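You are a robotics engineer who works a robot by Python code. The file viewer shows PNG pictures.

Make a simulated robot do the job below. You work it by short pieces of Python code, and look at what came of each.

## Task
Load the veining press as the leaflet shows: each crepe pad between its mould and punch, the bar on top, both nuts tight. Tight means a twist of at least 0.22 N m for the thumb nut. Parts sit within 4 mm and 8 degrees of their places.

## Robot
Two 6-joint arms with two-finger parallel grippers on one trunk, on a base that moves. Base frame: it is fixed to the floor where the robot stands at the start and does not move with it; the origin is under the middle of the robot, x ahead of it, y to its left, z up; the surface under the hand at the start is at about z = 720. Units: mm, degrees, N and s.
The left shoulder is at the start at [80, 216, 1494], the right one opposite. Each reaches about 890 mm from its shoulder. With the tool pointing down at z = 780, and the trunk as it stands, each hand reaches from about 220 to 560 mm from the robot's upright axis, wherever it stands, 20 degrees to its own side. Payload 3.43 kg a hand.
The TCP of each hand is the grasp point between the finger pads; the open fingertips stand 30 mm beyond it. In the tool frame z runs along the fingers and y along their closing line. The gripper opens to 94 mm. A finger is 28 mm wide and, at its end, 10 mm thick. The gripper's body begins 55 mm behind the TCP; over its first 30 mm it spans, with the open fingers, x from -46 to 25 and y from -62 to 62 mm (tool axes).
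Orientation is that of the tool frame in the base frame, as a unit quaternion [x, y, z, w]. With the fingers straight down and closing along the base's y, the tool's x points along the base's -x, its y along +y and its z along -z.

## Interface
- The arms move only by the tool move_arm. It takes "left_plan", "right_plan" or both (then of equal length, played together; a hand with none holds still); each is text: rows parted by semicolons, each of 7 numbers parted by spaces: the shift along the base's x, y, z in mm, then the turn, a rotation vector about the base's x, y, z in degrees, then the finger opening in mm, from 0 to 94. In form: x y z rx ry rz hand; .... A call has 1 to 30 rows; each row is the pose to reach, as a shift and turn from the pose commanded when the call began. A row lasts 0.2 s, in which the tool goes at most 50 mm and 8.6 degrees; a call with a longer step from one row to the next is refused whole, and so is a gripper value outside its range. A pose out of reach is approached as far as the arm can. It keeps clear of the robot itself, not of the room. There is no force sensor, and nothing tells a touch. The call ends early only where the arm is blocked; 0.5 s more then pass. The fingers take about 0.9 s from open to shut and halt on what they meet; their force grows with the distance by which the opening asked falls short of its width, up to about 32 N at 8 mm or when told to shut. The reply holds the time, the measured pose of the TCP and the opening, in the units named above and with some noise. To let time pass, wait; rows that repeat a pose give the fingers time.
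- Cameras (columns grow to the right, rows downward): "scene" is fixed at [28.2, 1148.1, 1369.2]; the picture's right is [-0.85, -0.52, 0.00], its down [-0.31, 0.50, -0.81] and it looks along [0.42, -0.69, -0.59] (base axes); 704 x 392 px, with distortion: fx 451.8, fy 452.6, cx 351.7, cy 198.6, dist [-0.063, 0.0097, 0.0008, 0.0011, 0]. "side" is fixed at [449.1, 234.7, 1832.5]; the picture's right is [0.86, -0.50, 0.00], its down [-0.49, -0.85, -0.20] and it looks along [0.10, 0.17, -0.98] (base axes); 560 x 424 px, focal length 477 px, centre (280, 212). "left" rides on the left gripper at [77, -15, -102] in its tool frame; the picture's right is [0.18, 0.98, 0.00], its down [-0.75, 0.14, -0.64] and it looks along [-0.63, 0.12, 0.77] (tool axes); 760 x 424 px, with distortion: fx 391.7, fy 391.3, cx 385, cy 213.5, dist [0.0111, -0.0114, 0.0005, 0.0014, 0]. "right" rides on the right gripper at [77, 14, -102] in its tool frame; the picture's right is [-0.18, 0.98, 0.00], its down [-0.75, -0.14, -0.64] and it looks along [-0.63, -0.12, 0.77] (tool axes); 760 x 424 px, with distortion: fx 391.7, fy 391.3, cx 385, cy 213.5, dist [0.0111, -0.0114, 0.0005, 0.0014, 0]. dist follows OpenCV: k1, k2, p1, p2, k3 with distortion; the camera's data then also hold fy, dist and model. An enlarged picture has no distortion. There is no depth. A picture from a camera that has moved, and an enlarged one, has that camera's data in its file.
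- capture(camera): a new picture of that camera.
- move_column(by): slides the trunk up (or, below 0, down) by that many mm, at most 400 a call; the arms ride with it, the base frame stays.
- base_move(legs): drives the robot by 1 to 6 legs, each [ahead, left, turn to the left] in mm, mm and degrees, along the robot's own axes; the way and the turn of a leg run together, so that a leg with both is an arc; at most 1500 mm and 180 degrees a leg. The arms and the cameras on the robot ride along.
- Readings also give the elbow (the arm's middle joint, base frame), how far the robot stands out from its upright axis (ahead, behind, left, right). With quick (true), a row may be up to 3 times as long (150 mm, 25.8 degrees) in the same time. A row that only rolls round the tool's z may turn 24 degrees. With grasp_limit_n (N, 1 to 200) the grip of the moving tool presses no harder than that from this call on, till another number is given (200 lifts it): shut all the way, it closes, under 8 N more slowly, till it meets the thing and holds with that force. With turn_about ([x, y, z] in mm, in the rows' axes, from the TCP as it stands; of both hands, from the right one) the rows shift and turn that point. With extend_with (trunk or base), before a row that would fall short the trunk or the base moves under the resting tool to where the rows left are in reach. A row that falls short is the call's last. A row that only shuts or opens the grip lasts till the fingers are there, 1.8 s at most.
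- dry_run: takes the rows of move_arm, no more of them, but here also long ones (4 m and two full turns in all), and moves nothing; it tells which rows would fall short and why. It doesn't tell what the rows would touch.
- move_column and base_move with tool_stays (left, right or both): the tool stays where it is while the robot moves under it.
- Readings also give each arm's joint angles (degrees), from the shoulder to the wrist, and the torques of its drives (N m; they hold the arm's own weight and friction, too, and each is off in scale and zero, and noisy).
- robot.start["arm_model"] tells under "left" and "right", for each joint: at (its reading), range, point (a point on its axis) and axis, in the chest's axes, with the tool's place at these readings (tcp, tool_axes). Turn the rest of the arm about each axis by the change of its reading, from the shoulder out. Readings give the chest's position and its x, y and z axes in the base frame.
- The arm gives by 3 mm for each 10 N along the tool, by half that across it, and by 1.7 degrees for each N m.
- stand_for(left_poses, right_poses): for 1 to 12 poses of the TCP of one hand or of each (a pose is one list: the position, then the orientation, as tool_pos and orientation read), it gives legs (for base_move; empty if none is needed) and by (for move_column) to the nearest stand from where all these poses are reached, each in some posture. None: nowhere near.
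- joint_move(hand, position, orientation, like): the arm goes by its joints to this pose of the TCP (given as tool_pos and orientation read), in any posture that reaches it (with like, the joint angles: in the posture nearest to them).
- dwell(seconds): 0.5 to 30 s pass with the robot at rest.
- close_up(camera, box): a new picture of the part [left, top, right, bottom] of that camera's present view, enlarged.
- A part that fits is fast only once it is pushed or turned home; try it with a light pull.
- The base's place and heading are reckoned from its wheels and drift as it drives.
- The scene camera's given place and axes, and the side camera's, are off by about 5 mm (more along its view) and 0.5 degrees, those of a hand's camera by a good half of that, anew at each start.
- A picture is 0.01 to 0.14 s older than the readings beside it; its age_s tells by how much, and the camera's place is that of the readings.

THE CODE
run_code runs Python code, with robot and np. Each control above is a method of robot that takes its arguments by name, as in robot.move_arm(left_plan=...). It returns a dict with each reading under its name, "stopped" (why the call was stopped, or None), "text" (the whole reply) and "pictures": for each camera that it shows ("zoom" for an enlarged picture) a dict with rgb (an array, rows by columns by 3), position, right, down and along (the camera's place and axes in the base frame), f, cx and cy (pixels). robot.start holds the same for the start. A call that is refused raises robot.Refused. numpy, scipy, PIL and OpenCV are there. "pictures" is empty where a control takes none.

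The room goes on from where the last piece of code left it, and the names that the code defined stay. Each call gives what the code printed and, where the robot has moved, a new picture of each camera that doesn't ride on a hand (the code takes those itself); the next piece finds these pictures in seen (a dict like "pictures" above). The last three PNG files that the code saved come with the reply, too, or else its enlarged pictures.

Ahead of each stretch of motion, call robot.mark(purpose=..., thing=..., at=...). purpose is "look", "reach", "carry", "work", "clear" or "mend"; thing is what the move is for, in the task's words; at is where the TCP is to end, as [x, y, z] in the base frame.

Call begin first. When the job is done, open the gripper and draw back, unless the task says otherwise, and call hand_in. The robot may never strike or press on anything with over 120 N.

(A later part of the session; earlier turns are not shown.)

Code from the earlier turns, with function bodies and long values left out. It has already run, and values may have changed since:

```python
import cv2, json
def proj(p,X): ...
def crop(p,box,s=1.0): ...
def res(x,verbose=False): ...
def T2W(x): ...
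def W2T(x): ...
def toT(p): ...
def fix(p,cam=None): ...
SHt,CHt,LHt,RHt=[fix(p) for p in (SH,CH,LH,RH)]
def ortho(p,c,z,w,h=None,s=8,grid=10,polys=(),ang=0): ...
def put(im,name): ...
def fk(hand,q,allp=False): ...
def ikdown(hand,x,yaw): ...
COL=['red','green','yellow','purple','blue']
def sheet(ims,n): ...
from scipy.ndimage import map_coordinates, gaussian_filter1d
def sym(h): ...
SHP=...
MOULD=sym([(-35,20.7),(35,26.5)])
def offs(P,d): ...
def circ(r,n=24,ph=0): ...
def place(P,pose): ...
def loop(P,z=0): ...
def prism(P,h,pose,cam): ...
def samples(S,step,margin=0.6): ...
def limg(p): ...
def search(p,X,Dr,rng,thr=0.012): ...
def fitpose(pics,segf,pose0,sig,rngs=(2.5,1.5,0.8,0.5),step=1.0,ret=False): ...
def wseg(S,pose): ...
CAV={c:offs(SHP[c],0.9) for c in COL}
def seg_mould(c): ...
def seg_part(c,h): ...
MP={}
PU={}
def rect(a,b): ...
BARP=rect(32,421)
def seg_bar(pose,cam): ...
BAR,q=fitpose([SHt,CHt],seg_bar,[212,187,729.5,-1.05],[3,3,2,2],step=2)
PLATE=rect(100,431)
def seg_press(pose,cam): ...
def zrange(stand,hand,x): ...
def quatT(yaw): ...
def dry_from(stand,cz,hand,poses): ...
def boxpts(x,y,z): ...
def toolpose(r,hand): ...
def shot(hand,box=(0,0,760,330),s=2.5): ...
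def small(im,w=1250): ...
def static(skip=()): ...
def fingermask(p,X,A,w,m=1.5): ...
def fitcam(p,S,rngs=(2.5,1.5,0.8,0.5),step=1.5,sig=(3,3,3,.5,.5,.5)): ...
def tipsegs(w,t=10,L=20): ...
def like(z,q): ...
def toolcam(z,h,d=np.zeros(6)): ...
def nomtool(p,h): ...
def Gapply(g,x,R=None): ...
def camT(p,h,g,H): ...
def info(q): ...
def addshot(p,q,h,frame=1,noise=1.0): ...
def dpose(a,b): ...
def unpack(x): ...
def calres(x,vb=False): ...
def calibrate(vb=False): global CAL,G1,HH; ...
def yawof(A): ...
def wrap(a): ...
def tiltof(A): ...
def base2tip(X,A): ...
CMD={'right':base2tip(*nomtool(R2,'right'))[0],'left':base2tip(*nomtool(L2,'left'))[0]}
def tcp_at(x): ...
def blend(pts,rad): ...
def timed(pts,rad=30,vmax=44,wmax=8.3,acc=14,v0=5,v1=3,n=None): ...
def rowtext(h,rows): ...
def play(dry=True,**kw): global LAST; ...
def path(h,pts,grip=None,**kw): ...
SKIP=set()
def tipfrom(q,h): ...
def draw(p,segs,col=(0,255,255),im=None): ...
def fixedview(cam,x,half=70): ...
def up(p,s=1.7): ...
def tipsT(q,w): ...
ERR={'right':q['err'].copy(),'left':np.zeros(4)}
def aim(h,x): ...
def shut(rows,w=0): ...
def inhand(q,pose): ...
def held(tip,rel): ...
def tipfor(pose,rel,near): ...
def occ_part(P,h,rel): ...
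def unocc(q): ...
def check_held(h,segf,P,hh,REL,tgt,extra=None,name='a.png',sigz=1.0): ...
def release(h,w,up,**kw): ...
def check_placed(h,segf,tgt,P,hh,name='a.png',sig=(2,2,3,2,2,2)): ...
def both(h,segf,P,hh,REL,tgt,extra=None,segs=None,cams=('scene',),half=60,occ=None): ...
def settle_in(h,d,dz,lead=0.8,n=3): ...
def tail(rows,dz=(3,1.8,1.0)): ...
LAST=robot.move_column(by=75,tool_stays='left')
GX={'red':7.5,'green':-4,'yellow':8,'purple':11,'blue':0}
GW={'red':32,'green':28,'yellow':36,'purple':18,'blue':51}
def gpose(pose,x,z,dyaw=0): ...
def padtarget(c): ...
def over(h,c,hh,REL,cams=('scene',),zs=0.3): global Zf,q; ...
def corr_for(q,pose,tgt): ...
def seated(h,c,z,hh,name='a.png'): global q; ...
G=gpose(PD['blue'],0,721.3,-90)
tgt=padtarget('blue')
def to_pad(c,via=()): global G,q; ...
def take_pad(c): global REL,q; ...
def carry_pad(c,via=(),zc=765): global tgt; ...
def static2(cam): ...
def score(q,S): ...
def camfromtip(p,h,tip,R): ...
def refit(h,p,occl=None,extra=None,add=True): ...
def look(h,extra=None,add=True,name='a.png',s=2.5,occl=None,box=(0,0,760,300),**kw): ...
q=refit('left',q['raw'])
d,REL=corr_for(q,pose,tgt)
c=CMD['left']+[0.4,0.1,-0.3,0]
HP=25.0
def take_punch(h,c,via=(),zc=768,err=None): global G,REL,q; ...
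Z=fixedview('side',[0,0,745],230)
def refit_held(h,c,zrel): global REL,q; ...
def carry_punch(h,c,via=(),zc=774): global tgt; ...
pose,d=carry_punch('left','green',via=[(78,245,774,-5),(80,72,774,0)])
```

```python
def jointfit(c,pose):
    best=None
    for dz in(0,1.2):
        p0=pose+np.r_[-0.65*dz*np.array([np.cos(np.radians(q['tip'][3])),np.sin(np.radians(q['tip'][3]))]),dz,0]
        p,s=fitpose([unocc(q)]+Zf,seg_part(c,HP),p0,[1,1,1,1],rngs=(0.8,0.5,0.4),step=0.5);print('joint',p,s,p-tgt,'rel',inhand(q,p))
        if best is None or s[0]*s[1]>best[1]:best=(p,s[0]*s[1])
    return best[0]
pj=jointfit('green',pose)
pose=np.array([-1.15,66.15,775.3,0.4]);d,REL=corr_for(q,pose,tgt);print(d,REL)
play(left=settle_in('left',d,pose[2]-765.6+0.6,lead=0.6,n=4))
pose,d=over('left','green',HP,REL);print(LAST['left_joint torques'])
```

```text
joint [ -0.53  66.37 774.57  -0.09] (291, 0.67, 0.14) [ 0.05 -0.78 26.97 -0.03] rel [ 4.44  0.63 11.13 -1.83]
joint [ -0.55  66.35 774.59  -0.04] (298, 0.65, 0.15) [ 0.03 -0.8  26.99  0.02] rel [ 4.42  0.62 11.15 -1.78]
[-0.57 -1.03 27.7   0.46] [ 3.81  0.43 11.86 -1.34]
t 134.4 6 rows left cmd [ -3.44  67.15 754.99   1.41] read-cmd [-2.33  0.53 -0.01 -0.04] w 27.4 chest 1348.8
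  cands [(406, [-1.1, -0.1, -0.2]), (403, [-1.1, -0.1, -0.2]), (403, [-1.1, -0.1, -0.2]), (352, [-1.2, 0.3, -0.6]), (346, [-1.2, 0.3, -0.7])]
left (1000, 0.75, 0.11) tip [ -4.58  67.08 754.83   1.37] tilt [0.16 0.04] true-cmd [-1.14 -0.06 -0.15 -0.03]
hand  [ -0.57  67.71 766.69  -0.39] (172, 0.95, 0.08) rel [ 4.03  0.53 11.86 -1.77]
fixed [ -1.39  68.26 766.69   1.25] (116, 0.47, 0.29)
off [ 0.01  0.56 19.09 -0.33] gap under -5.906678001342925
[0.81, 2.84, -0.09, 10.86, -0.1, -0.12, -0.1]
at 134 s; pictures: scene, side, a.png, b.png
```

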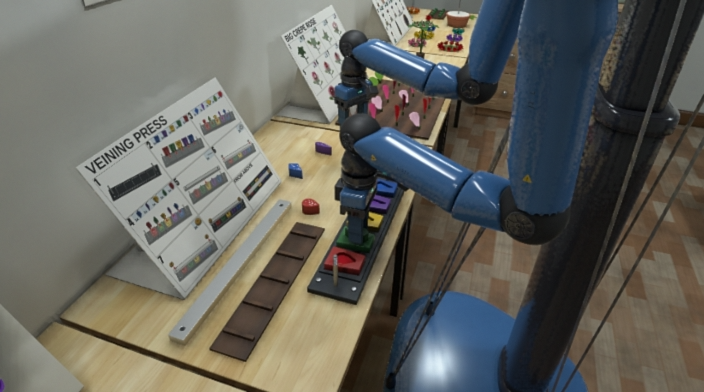

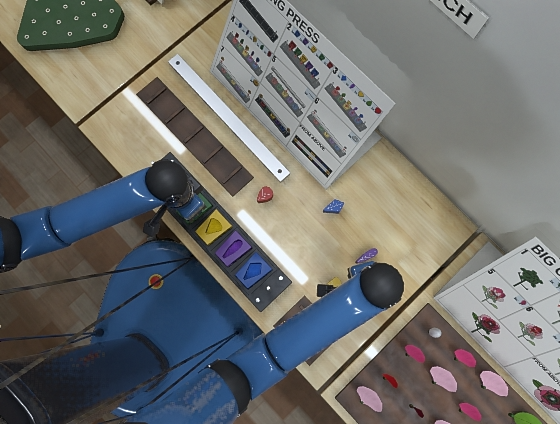

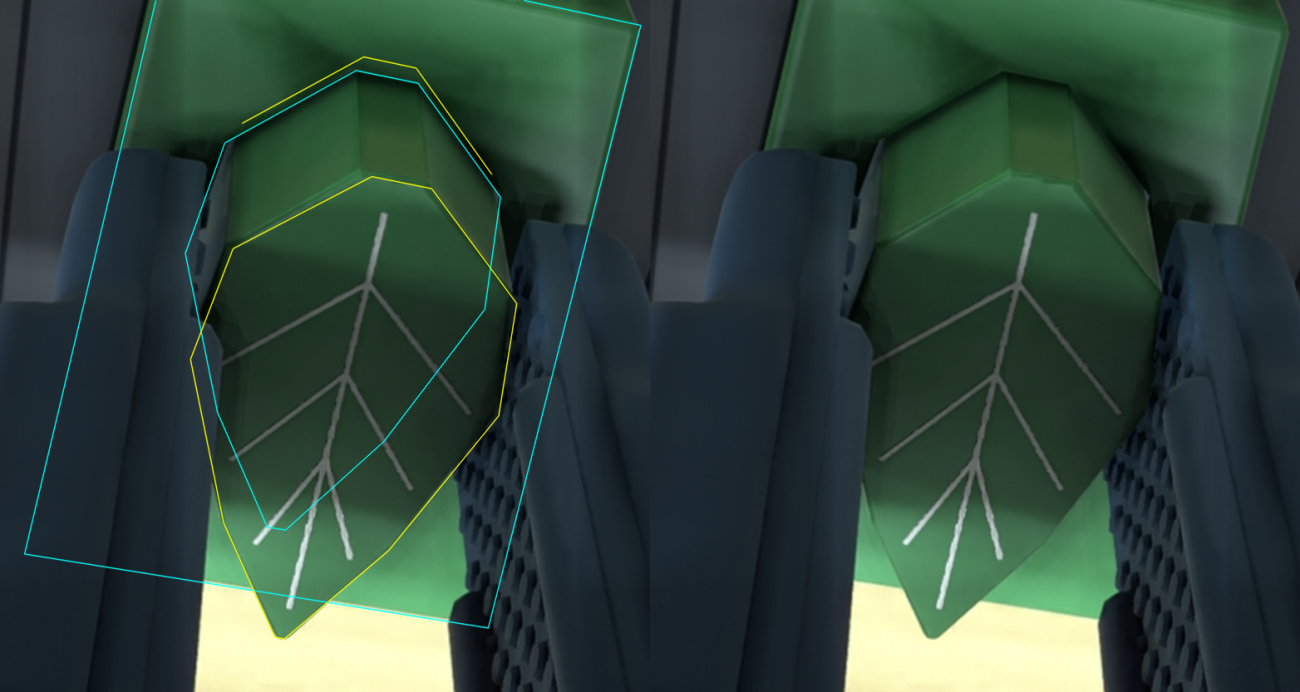

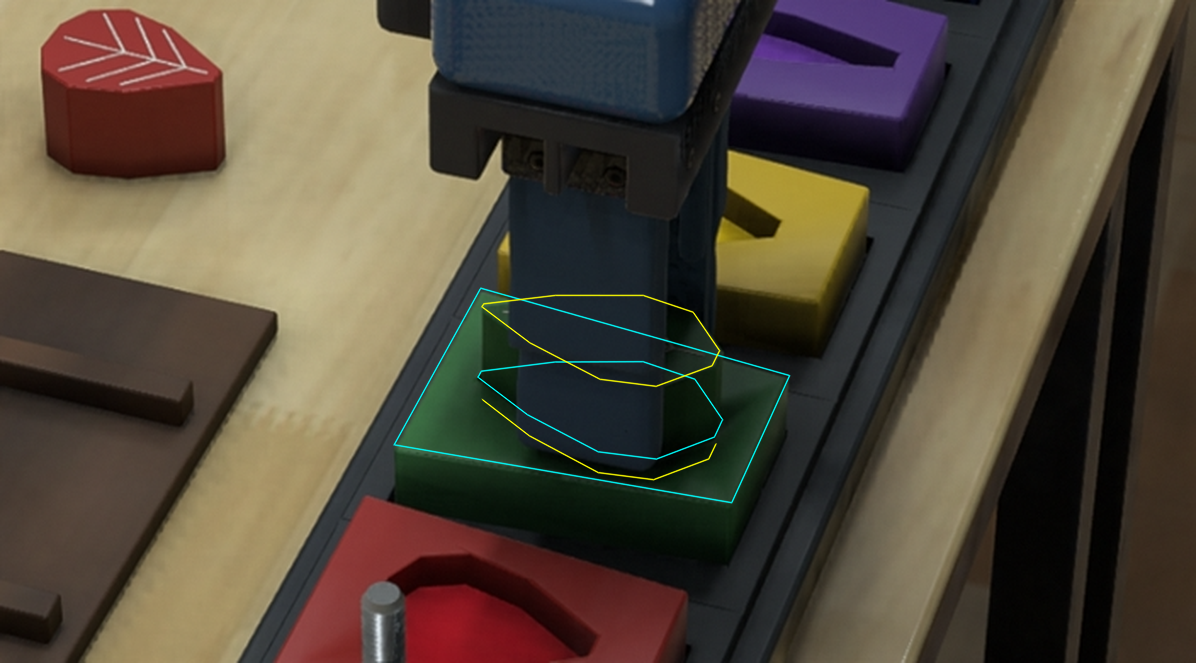

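```python
robot.mark(purpose='clear',thing='green punch',at=tcp_at(CMD['left']+[0,0,20,0]))
play(left=release('left',42,20))
SKIP.add('cgreen')
ZP=766.2
def static(skip=()):
    S=[wseg(loop(PLATE),[0,0,727.2,0])]
    S+=[wseg(loop(rect(69.6,359.6)),[120.2,210.3,718.85,0]),wseg(loop(rect(99.6,119.6)),[0,-315.8,718.85,0])]
    if 'bar' not in skip:S+=[wseg(np.r_[loop(BARP),loop(circ(5.3,12)+[0,190.4]),loop(circ(5.3,12)+[0,-190.4])],BAR)]
    for c in COL:
        if 'm'+c not in skip:
            S.append(wseg(loop(MOULD),MP[c]-[0,0,0.4,0]))
            if 'c'+c not in skip:S.append(wseg(loop(CAV[c]),MP[c]))
        if 'u'+c not in skip:S.append(wseg(loop(SHP[c]),PU[c]))
    return np.concatenate(S)
ERR['left']=np.array([-0.5,0.0,-1.0,0.0])
take_punch('left','red',zc=772)
Z=fixedview('scene',[0,68,755],60)
pose,s=fitpose([Z],lambda a,b:loop(SHP['green']),np.r_[MP['green'][:2],ZP,0],[.5,.5,3,2]);print('green punch',pose,s)
put(draw(up(Z),wseg(loop(SHP['green']),pose)),'c.png')
```

```text
t 136.0 4 rows left cmd [ -3.44  67.15 774.99   1.41] read-cmd [-1.12 -0.65 -0.4  -0.04] w 41.6 chest 1348.8
t 140.3 10 rows left cmd [148.32 -22.24 729.3   -2.98] read-cmd [-1.2   0.2  -0.8  -0.15] w 31.6 chest 1348.8
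  cands [(146, [-1.3, -0.7, 0.8]), (145, [-1.4, -0.7, 0.8]), (145, [-1.4, -0.8, 0.9]), (145, [-1.4, 1.6, 0.9]), (92, [-1.2, 0.0, 0.5])]
left (377, 0.97, 0.02) tip [146.98 -22.96 730.08  -3.19] tilt [-0.09  0.1 ] true-cmd [-1.35 -0.72  0.78 -0.22]
[139.25 -22.76 739.1   -3.9 ] (149, 0.77, 0.06) rel [-7.73 -0.23  9.02 -0.7 ]
green punch [ -1.03  67.24 765.88   1.16] (103, 0.55, 0.2)
at 140 s; pictures: scene, side, a.png, c.png
```

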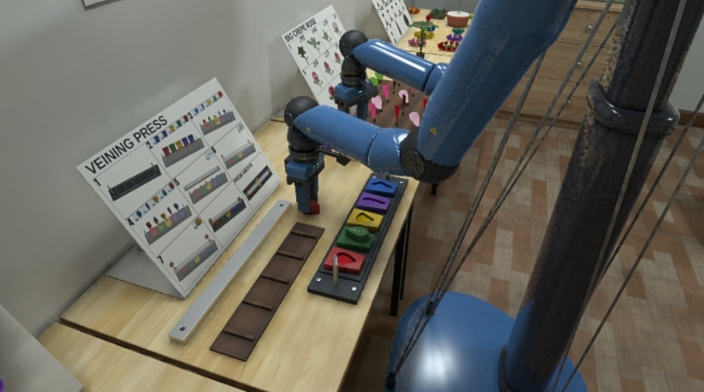

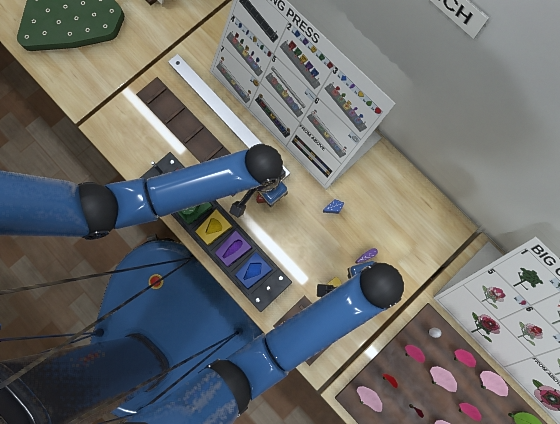

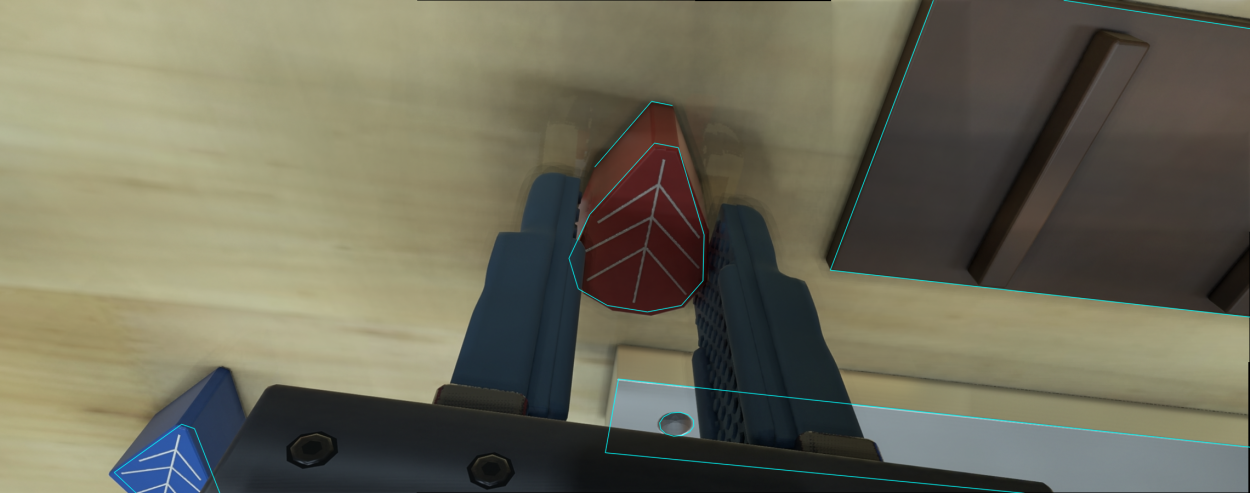

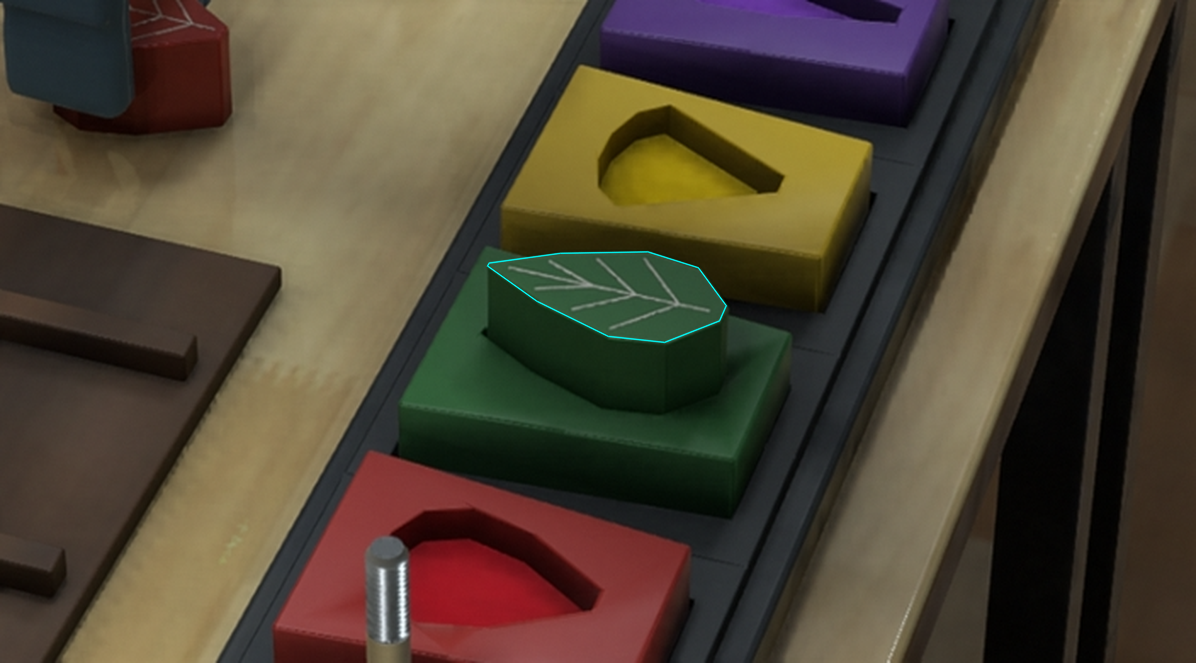

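```python
from scipy.optimize import minimize
from scipy.ndimage import gaussian_filter
def localview(p,pose,s=10,half=32):
    g=np.arange(-half,half,1/s)+.5/s;X,Y=np.meshgrid(g,g,indexing='ij')
    uv=proj(p,place(np.c_[X.ravel(),Y.ravel()],pose)).astype(np.float32)-0.5
    return cv2.remap(p['rgb'],uv[:,0].reshape(X.shape),uv[:,1].reshape(X.shape),cv2.INTER_CUBIC),X,Y
def ridge(im,k):
    m=np.log(im.min(2).astype(np.float32)+20);m=cv2.GaussianBlur(m,(0,0),1)
    return np.maximum(cv2.morphologyEx(m,cv2.MORPH_TOPHAT,cv2.getStructuringElement(cv2.MORPH_ELLIPSE,(k,k))),0)
VEIN={};ims=[]
for c in COL:
    pose=PU[c].copy();pose[2]=739.2
    def inner(X,Y):
        P=offs(SHP[c],-1.3);E=np.roll(P,-1,0)-P;m=np.ones(X.shape,bool)
        for a,e in zip(P,E):
            if np.linalg.norm(e)>1.5 and e@(np.roll(SHP[c],-1,0)-SHP[c])[np.where((P==a).all(1))[0][0]]>0:m&=(e[0]*(Y-a[1])-e[1]*(X-a[0]))>0
        return m&(np.abs(X)<SHP[c][:,0].max()-1.5)
    def asym(x):
        p=pose.copy();p[:3]=place([[0,x[0]]],pose)[0];p[3]+=x[1];im,X,Y=localview(SHt,p);r=ridge(im,19)*inner(X,Y);return -(r*r[:,::-1]).sum()
    x=minimize(asym,[0,0],method='Nelder-Mead',options=dict(initial_simplex=[[0,0],[.4,0],[0,.8]],xatol=.02,fatol=.5)).x
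    pose[:3]=place([[0,x[0]]],pose)[0];pose[3]+=x[1]
    im,X,Y=localview(SHt,pose);r=ridge(im,19)*inner(X,Y);r=(r+r[:,::-1])/2
    m=r>0.55*np.percentile(r[r>0.05],90);P=np.c_[X[m],Y[m]];VEIN[c]=P[np.random.default_rng(0).permutation(len(P))[:1500]]
    print(c,x,m.sum())
    if c not in('green','red'):PU[c]=pose
    im=np.ascontiguousarray(im);im[m]=(255,0,0)
    cv2.polylines(im,[np.round(((SHP[c][:,::-1]+32)*10-.5)*16).astype(np.int32)],True,(0,255,255),1,cv2.LINE_AA,4);ims.append(im[30:610,110:530])
put(sheet(ims,3),'a.png')
def veinfit(pics,c,pose0,sigz=3):
    dat=[]
    for p in pics:
        k=p['f']/np.linalg.norm(pose0[:3]-p['position']);r=ridge(p['rgb'],int(k*1.9)//2*2+3);r=np.minimum(r,np.percentile(r,99.7))
        uv=np.clip(proj(p,place(VEIN[c],pose0)).astype(int),0,np.array(r.shape[::-1])-1)
        ok=~p['mask'][uv[:,1],uv[:,0]] if p.get('mask') is not None else np.ones(len(uv),bool)
        dat.append((p,r,k,VEIN[c][ok]))
    pose=np.array(pose0,float)
    for bl in(1.0,0.5,0.25):
        B=[gaussian_filter(r,bl*k) for p,r,k,V in dat]
        def f(x):
            t=0
            for (p,r,k,V),b in zip(dat,B):
                uv=proj(p,place(V,x))-.5;t-=np.sqrt(map_coordinates(b,uv[:,::-1].T,order=1)+1e-4).sum()/1500
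            return t+0.002*((x[2]-pose0[2])/sigz)**2
        pose=minimize(f,pose,method='Nelder-Mead',options=dict(initial_simplex=np.r_[[pose],pose+np.eye(4)*bl*[1,1,1,2]],xatol=.01,fatol=1e-6,maxiter=800)).x
    return pose
p=veinfit([unocc(q)],'red',held(q['tip'],REL));print(p,inhand(q,p))
uv=proj(q,p[:3])[0];V=crop(q,[uv[0]-200,uv[1]-260,uv[0]+200,uv[1]+200],1.7);put(draw(V,wseg(prism(SHP['red'],HP,p,q),p)),'b.png')
```

```text
red [-0.2   0.15] 9926
green [ 0.13 -0.21] 8658
yellow [ 0.07 -0.45] 9252
purple [ 0.38 -0.18] 7738
blue [0.04 0.28] 9614
[139.23 -22.2  739.8   -2.43] [-7.78  0.32  9.71  0.76]
at 140 s; pictures: a.png, b.png
```

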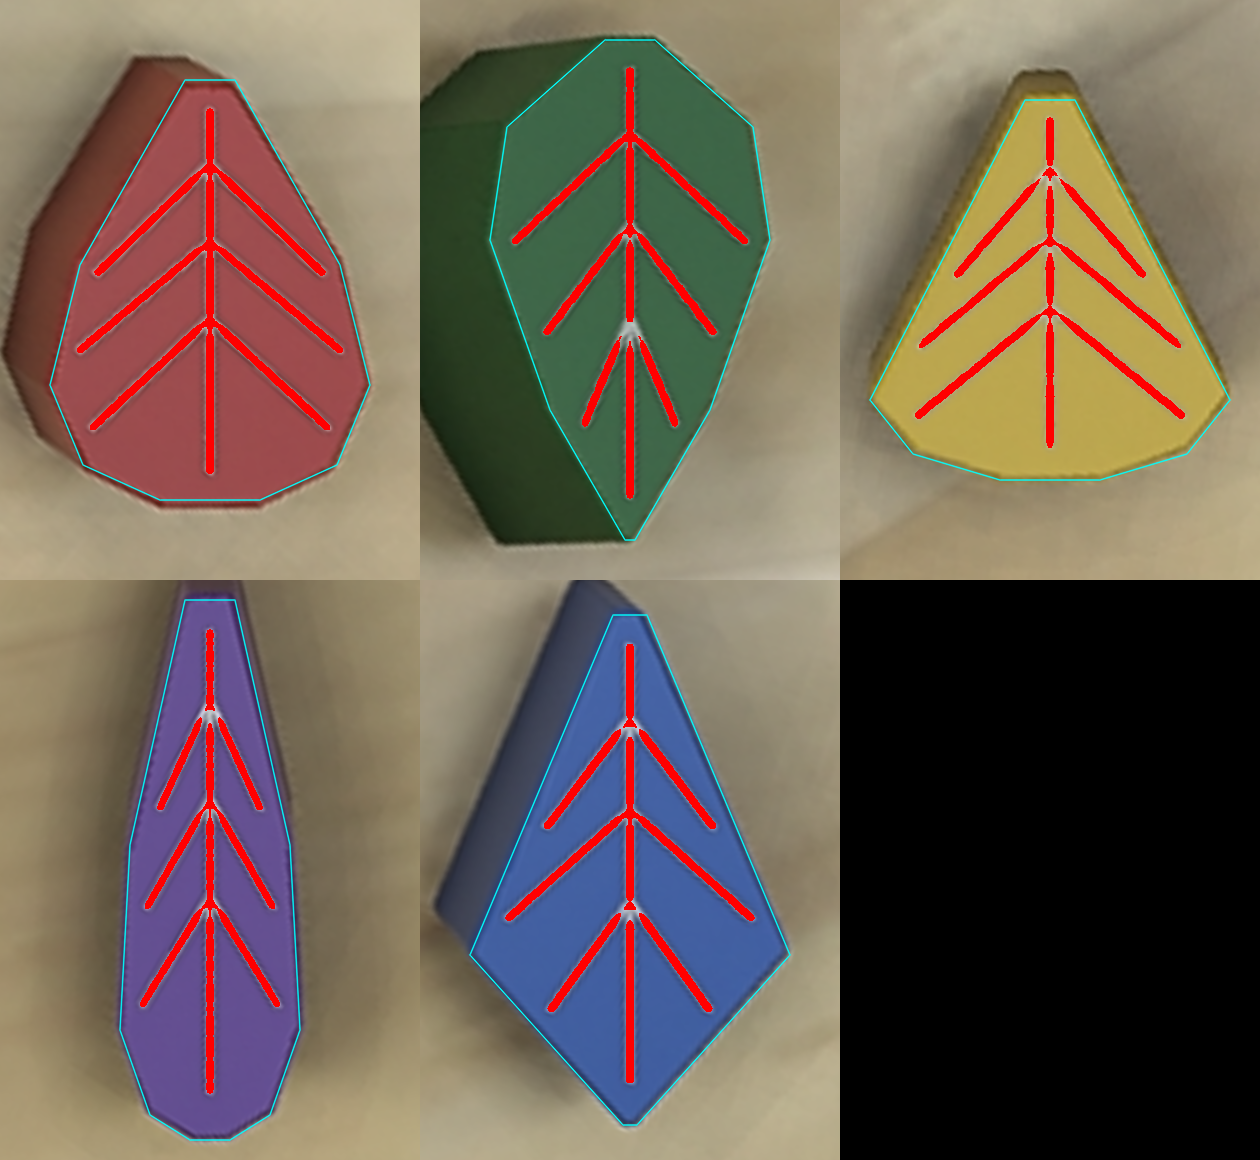

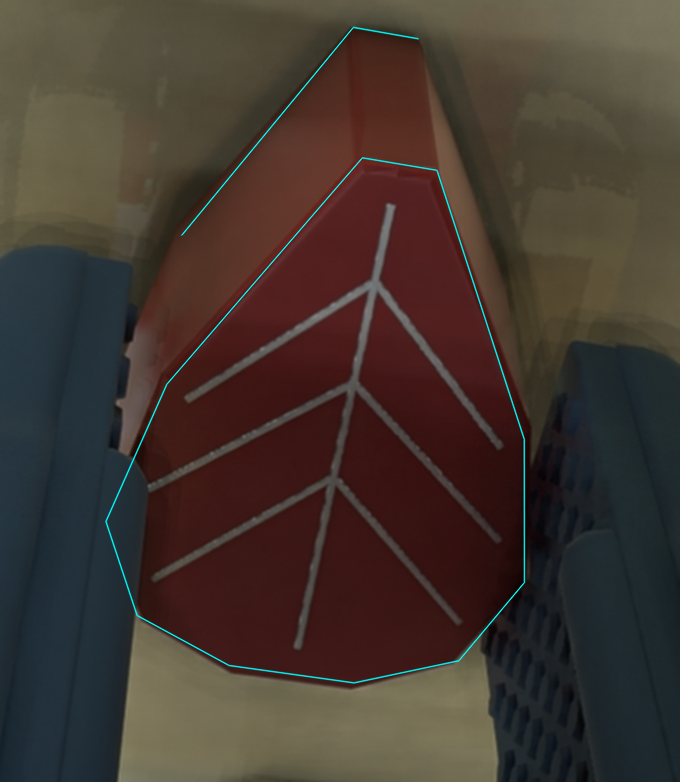

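```python
VEIN['red']=VEIN['red']-[0.5,0]
SHP['red']=sym([(-21,2.5),(-3,13.3),(9.3,16),(17.5,12.8),(21.1,5)]);CAV['red']=offs(SHP['red'],0.9)
REL=inhand(q,veinfit([unocc(q)],'red',p));print(REL)
PU['green']=np.array([-0.8,67.3,766.0,0.2]);SKIP.discard('ugreen')
def overp(h,c):
    global q,Zf,REL
    tgt=padtarget(c);P=SHP[c]
    def occ(tp,R):
        pose=held(tp,REL);Q=offs(P,0.8);return [np.r_[place(Q,pose)+[0,0,.8],place(Q,pose)-[0,0,HP+.8]]]
    q=look(h,occl=occ,name=None,s=3,box=(100,0,700,280))
    pose=veinfit([unocc(q)],c,held(q['tip'],REL),sigz=0.5);print('hand ',pose,'rel',inhand(q,pose))
    Z=fixedview('scene',pose[:3]-[0,0,12],55);Zf=[Z]
    d=pose-tgt;d[3]=wrap(d[3]);print('off',d,'gap under',d[2]-HP)
    uv=proj(q,tgt[:3])[0];V=crop(q,[uv[0]-220,uv[1]-200,uv[0]+220,uv[1]+270],1.45)
    im=draw(V,wseg(seg_mould(c)(0,0),MP[c]));im=draw(V,wseg(prism(P,HP,pose,q),pose),(255,255,0),im)
    put(sheet([im,V['rgb']],2),'a.png')
    V=crop(Z,[200,90,500,300],3.2);im=draw(V,wseg(seg_mould(c)(0,0),MP[c]));put(draw(V,wseg(prism(P,HP,pose,V),pose),(255,255,0),im),'b.png')
    return pose,d
def carry_punch(h,c,via=(),zc=775):
    global tgt
    tgt=padtarget(c);t=aim(h,tipfor(tgt+[0,0,HP+3.2,0],REL,0));k=CMD[h]
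    rows=tail(path(h,[(k[0],k[1],zc,k[3])]+list(via)+[(t[0],t[1],zc,t[3]),t+[0,0,5.8,0]],rad=[(30,30)]+[50]*len(via)+[(22,2)],v1=5))
    robot.mark(purpose='carry',thing=c+' punch',at=tcp_at(t-[0,0,10,0]))
    play(**{h:rows})
    return overp(h,c)
ERR['left']=np.array([-0.9,-0.1,-1.2,0.0])
pose,d=carry_punch('left','red',via=[(92,134,775,-1)])
```

```text
[-7.38  0.31  9.91  0.78]
t 144.1 14 rows left cmd [  7.87 135.64 767.09  -0.55] read-cmd [-1.55  0.64 -1.28 -0.27] w 31.6 chest 1348.8
  cands [(333, [-1.1, 0.6, 0.9]), (333, [-1.0, 0.6, 0.9]), (332, [-0.3, 0.2, 0.1]), (331, [-0.3, 0.2, 0.1]), (329, [-0.3, 0.2, 0.1])]
left (836, 0.82, 0.08) tip [  6.82 136.27 767.96  -0.69] tilt [-0.1   0.24] true-cmd [-1.05  0.62  0.87 -0.13]
hand  [ -0.47 136.68 777.86   0.09] rel [-7.29  0.32  9.89  0.78]
off [-0.06  0.76 30.26 -0.13] gap under 5.256850327447069
at 144 s; pictures: scene, side, a.png, b.png
```

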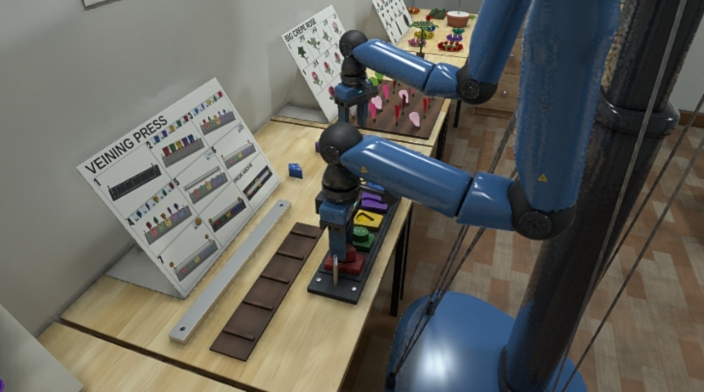

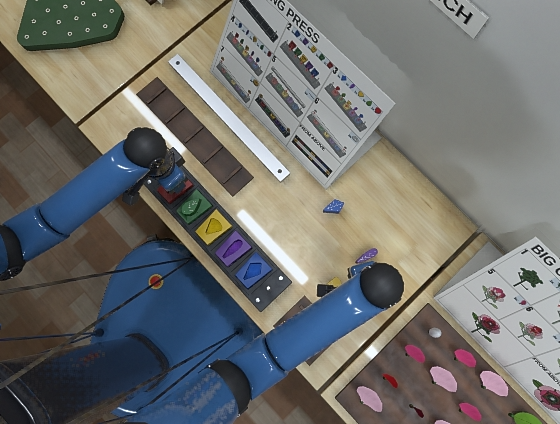

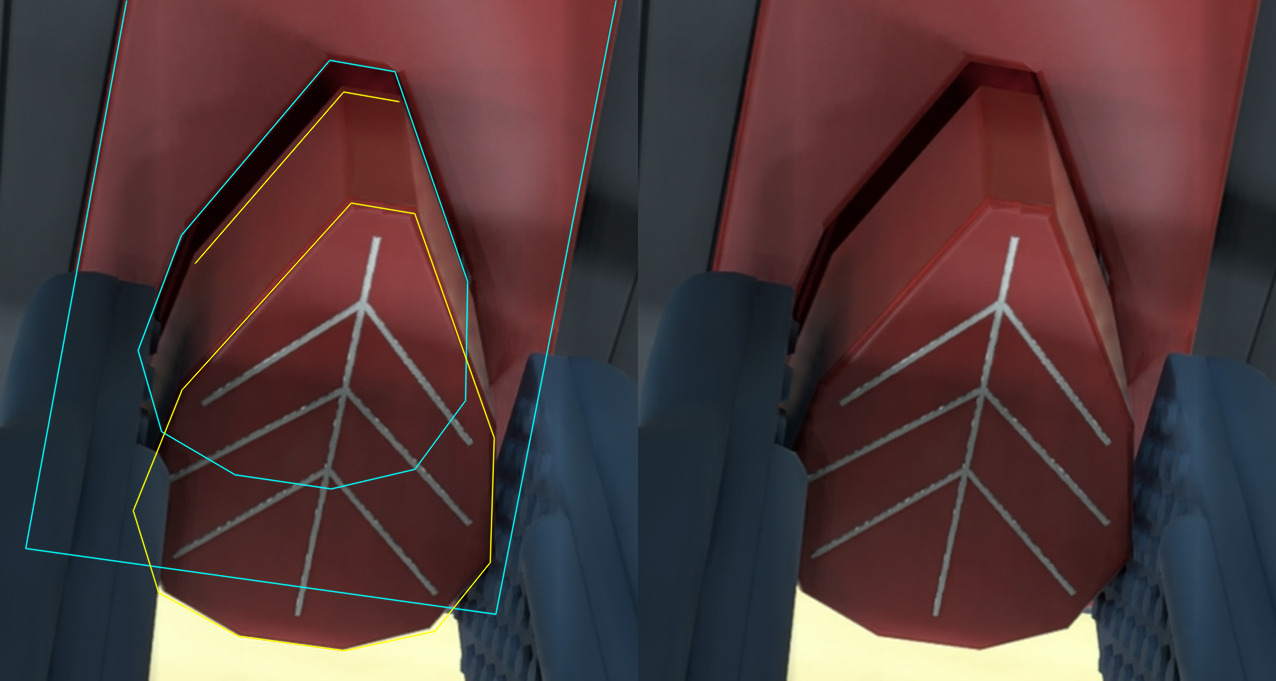

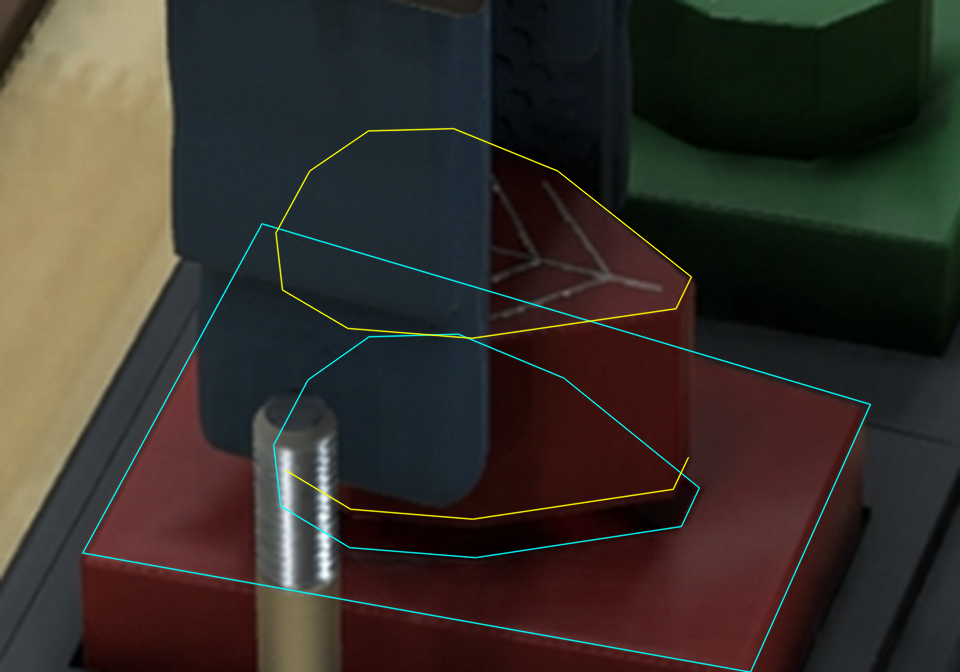

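```python
d,_=corr_for(q,pose-[0.25,0.1,0,0],tgt)
play(left=settle_in('left',d,pose[2]-766.0+0.5,lead=2.5,n=4))
pose,d=overp('left','red');print(LAST['left_joint torques'])
```

```text
t 145.6 6 rows left cmd [  8.18 135.01 754.74  -0.42] read-cmd [-0.44  0.64  0.8  -0.18] w 31.6 chest 1348.9
  cands [(288, [-0.2, 0.3, 0.8]), (270, [1.0, 0.3, 1.5]), (266, [0.6, 0.2, 1.2]), (262, [0.6, 0.1, 1.2]), (213, [-1.6, 0.2, 1.0])]
left (715, 0.85, 0.04) tip [  8.02 135.32 755.56  -0.48] tilt [-0.2  -0.06] true-cmd [-0.15  0.31  0.82 -0.06]
hand  [  0.66 135.7  765.51   0.36] rel [-7.37  0.32  9.95  0.84]
off [ 1.06 -0.22 17.91  0.14] gap under -7.094056462438971
[0.68, 2.15, 0.12, 7.24, 0.09, 0.3, -0.05]
at 146 s; pictures: scene, side, a.png, b.png
```

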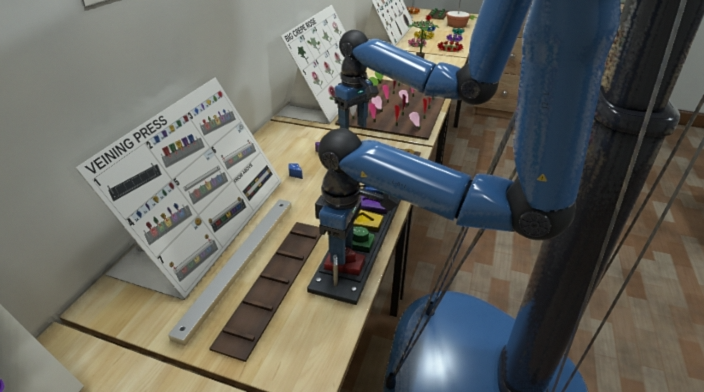

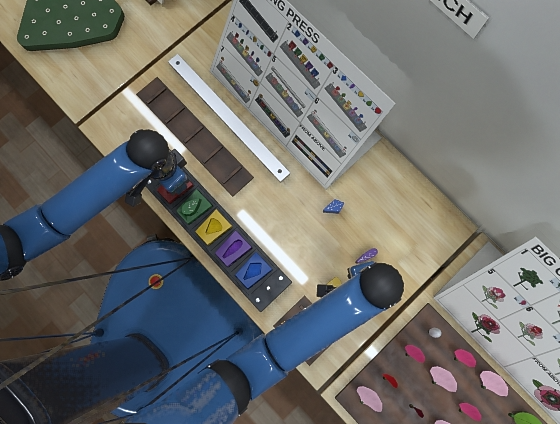

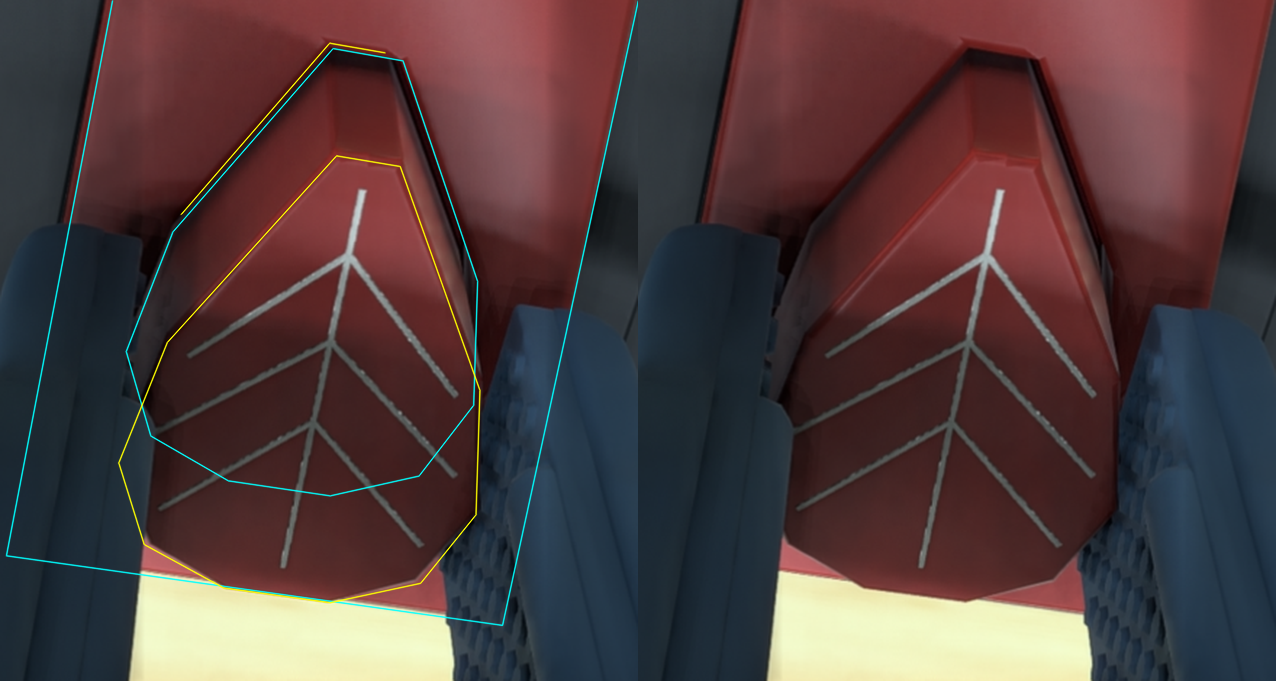

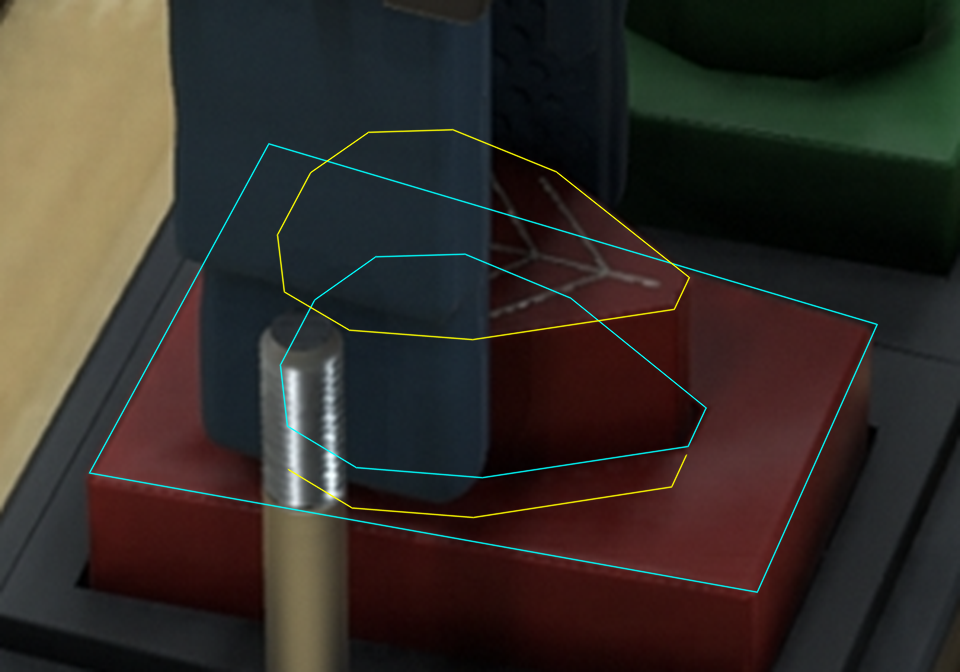

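```python
robot.mark(purpose='clear',thing='red punch',at=tcp_at(CMD['left']+[0,0,20,0]))
play(left=release('left',44,20))
SKIP.add('cred')
def take_punch(h,c,via=(),zc=768,other=None):
    global q,REL,G
    G=gpose(PU[c],GX[c] if c!='blue' else 6,728.3);g=aim(h,G);w={'blue':32}.get(c,GW[c])
    rows=path(h,list(via)+[(g[0],g[1],zc,g[3]),g],grip=w+18,rad=[55]*len(via)+[(45,22)],n=None if other is None else len(other)-4)
    robot.mark(purpose='reach',thing=c+' punch',at=tcp_at(G))
    kw={h:shut(rows)}
    if other is not None:kw['left']=other
    play(**kw,grasp_limit_n=12)
    SKIP.add('u'+c)
    p=shot(h,(100,0,700,280),3);X,A=nomtool(p,h);tp,R=base2tip(X,A)
    q=camfromtip(camT(p,h,G1,HH[h]),h,CMD[h]+ERR[h],R);q['tip'],q['R']=tipfrom(q,h);q['raw']=p
    pose=veinfit([unocc(q)],c,PU[c]);pose=veinfit([unocc(q)],c,pose);REL=inhand(q,pose);print(pose,'rel',REL)
    uv=proj(q,pose[:3])[0];V=crop(q,[uv[0]-240,uv[1]-280,uv[0]+240,uv[1]+200],1.3);put(draw(V,wseg(prism(SHP[c],HP,pose,q),pose)),'a.png')
ERR['left']=np.array([-0.3,0.3,-1.3,0.1])
GB=np.array([BAR[0],BAR[1],718.8,BAR[3]-90]);g=aim('left',GB+[0,0,24,0])
rl=path('left',[(85,140,777,-25),(g[0],g[1],765,g[3]),g],grip=52,rad=[50,(40,15)])
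ERR['right']=np.array([0.6,-1.6,-1.3,0])
take_punch('right','yellow',zc=768,other=rl)
```

```text
t 147.3 4 rows left cmd [  8.18 135.01 774.74  -0.42] read-cmd [-0.36  2.48 -3.32 -0.18] w 43.4 chest 1348.8
t 151.3 15 rows left cmd [211.72 186.92 744.1  -91.11] read-cmd [ 0.84  0.83 -0.98 -0.07] w 51.6 chest 1348.8
t 151.3 15 rows right cmd [ 117.45 -286.23  729.6   -32.81] read-cmd [-1.12  1.39 -1.35 -0.11] w 41.0 chest 1348.8
[ 112.39 -284.28  740.57  -32.52] rel [-6.69 -0.11 12.27  0.48]
at 152 s; pictures: scene, side, a.png
```

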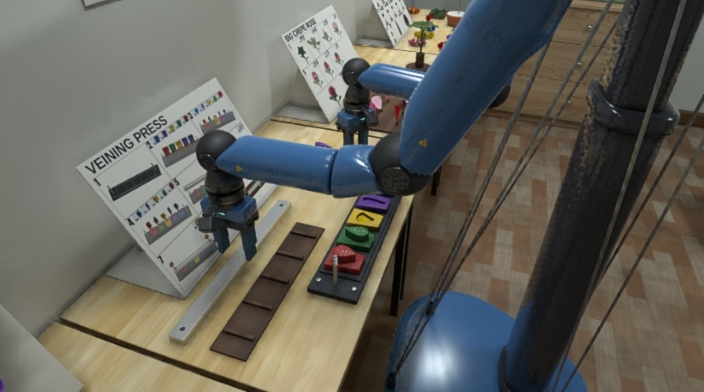

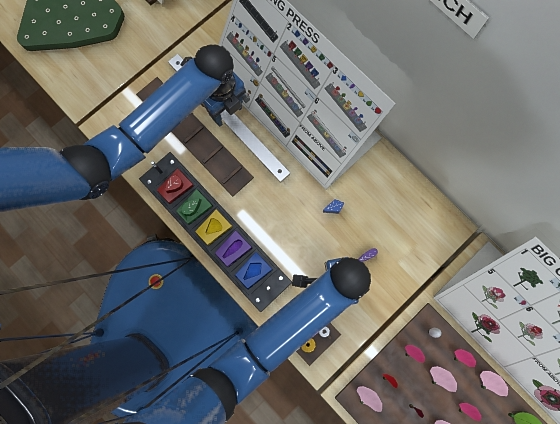

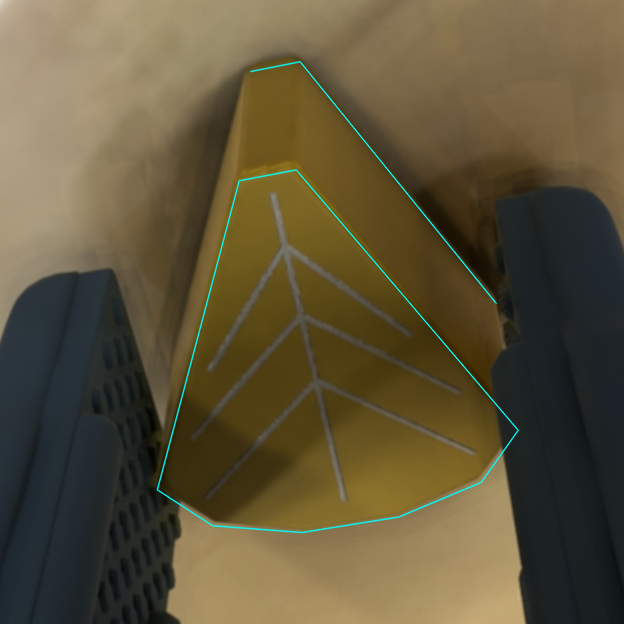

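```python
VEIN['yellow']=VEIN['yellow']+[0.35,0];REL[0]-=0.35
Z=fixedview('side',[0,100,760],80)
for c in('red','green'):
    PU[c]=veinfit([Z],c,np.r_[MP[c][:2],766.0,0],sigz=0.05);SKIP.discard('u'+c)
    pm,s=fitpose([Z],lambda a,b:loop(MOULD),MP[c]-[0,0,.4,0],[1,1,.01,1],rngs=(1.5,.8,.5));print(c,PU[c],'mould',pm,MP[c])
ERR['right']=np.array([0.3,-1.2,-1.0,0])
pose,d=carry_punch('right','yellow',via=[(95,-5,775,-5)])
```

```text
red [  0.35 135.94 766.     0.23] mould [ -0.39 136.06 747.2    0.34] [ -0.41 135.92 747.6    0.22]
green [ -1.46  68.03 766.     0.53] mould [ -0.88  67.34 747.2    0.09] [ -0.58  67.15 747.6   -0.06]
t 155.7 17 rows right cmd [  6.97   1.44 764.53  -0.46] read-cmd [ 0.26 -1.62 -2.1  -0.37] w 35.5 chest 1348.8
  cands [(441, [-0.9, -1.9, -1.9]), (440, [-0.8, -1.9, -1.9]), (439, [-0.9, -1.9, -1.9]), (424, [-0.3, -1.7, -1.4]), (418, [-0.3, -1.4, -2.6])]
right (274, 0.88, 0.07) tip [  6.11  -0.45 762.64  -0.92] tilt [ 0.13 -0.32] true-cmd [-0.86 -1.89 -1.89 -0.46]
hand  [ -0.82  -0.55 774.89  -0.32] rel [-6.94 -0.22 12.25  0.6 ]
off [-1.06 -0.74 27.29 -0.35] gap under 2.2945288129509436
at 156 s; pictures: scene, side, a.png, b.png
```

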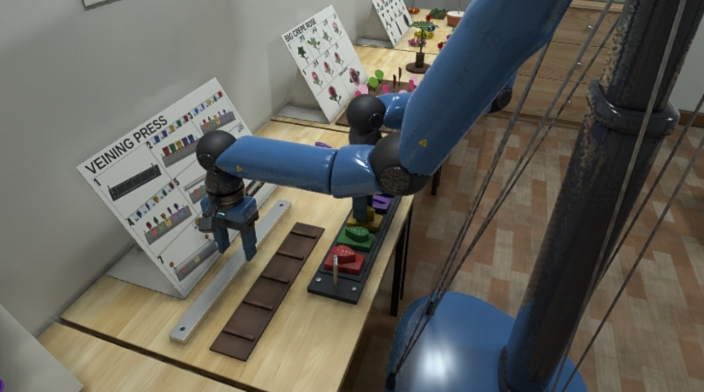

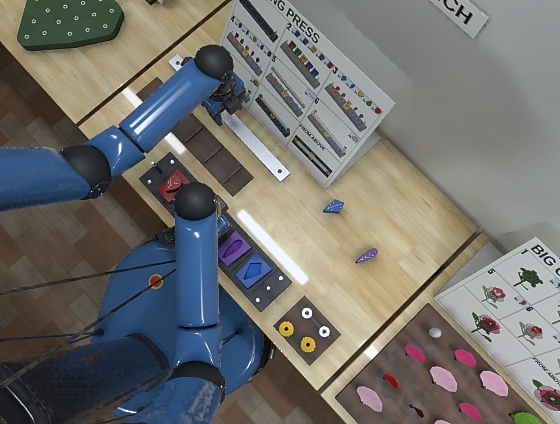

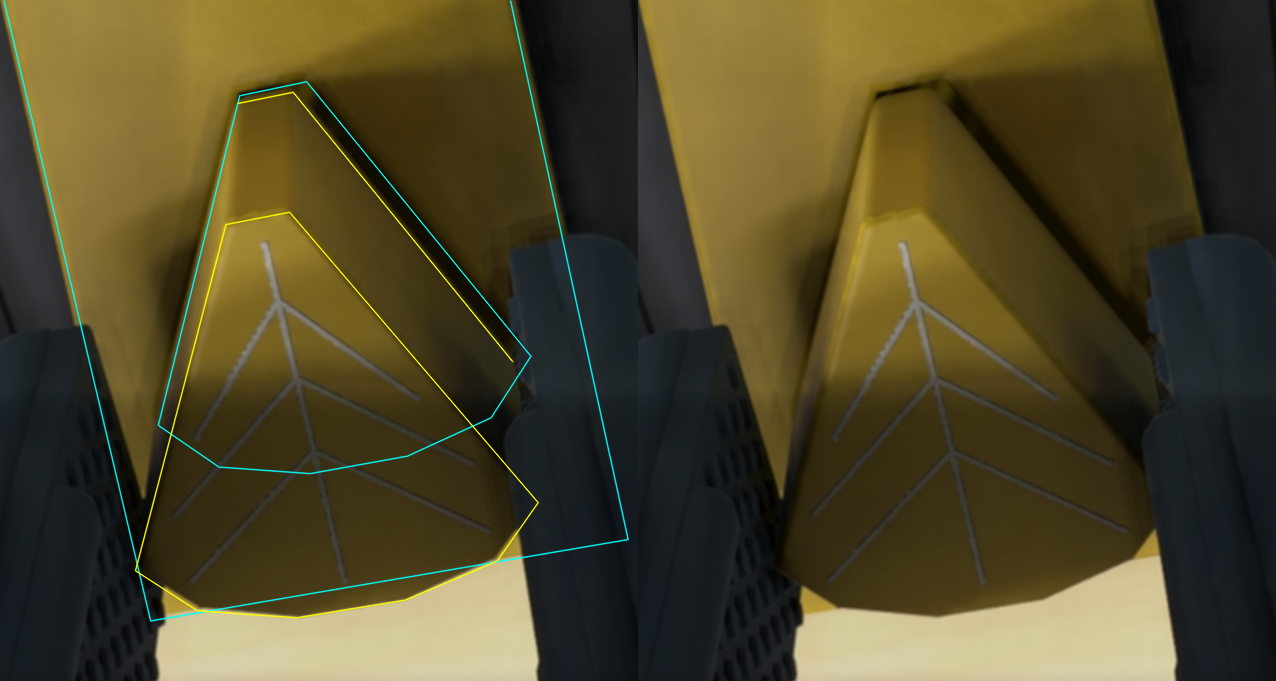

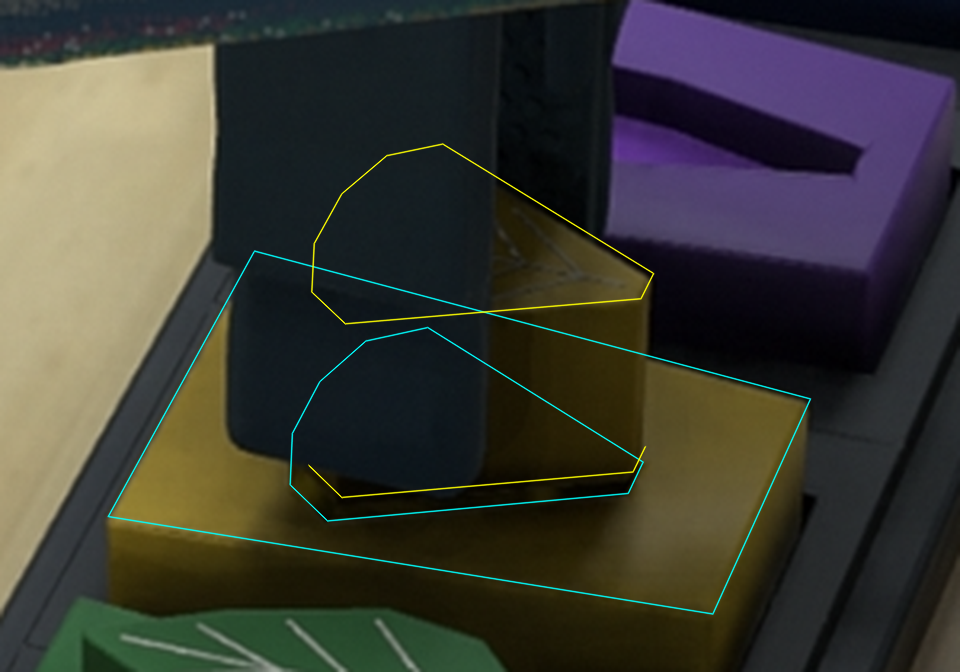

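```python
d,_=corr_for(q,pose+[0.15,0.25,0,0],tgt)
play(right=settle_in('right',d,pose[2]-766.0+0.3,lead=0.5,n=4))
pose,d=overp('right','yellow');print(LAST['right_joint torques'])
```

```text
t 157.2 6 rows right cmd [  7.89   1.97 755.34  -0.11] read-cmd [ 0.06 -1.89 -1.2  -0.26] w 35.5 chest 1348.8
  cands [(471, [0.3, -1.6, -1.5]), (469, [0.4, -1.2, -1.4]), (468, [0.4, -1.2, -1.4]), (448, [-0.7, -1.0, -0.4]), (447, [0.0, -1.5, -0.8])]
right (1064, 0.76, 0.13) tip [  8.21   0.38 753.83  -0.1 ] tilt [ 0.07 -0.2 ] true-cmd [ 0.32 -1.58 -1.51  0.01]
hand  [  1.31   0.18 766.07   0.54] rel [-6.9  -0.22 12.24  0.63]
off [ 1.07 -0.01 18.47  0.51] gap under -6.526967987637704
[-0.4, 9.49, -0.14, 7.06, 0.17, -0.09, -0.11]
at 157 s; pictures: scene, side, a.png, b.png
```

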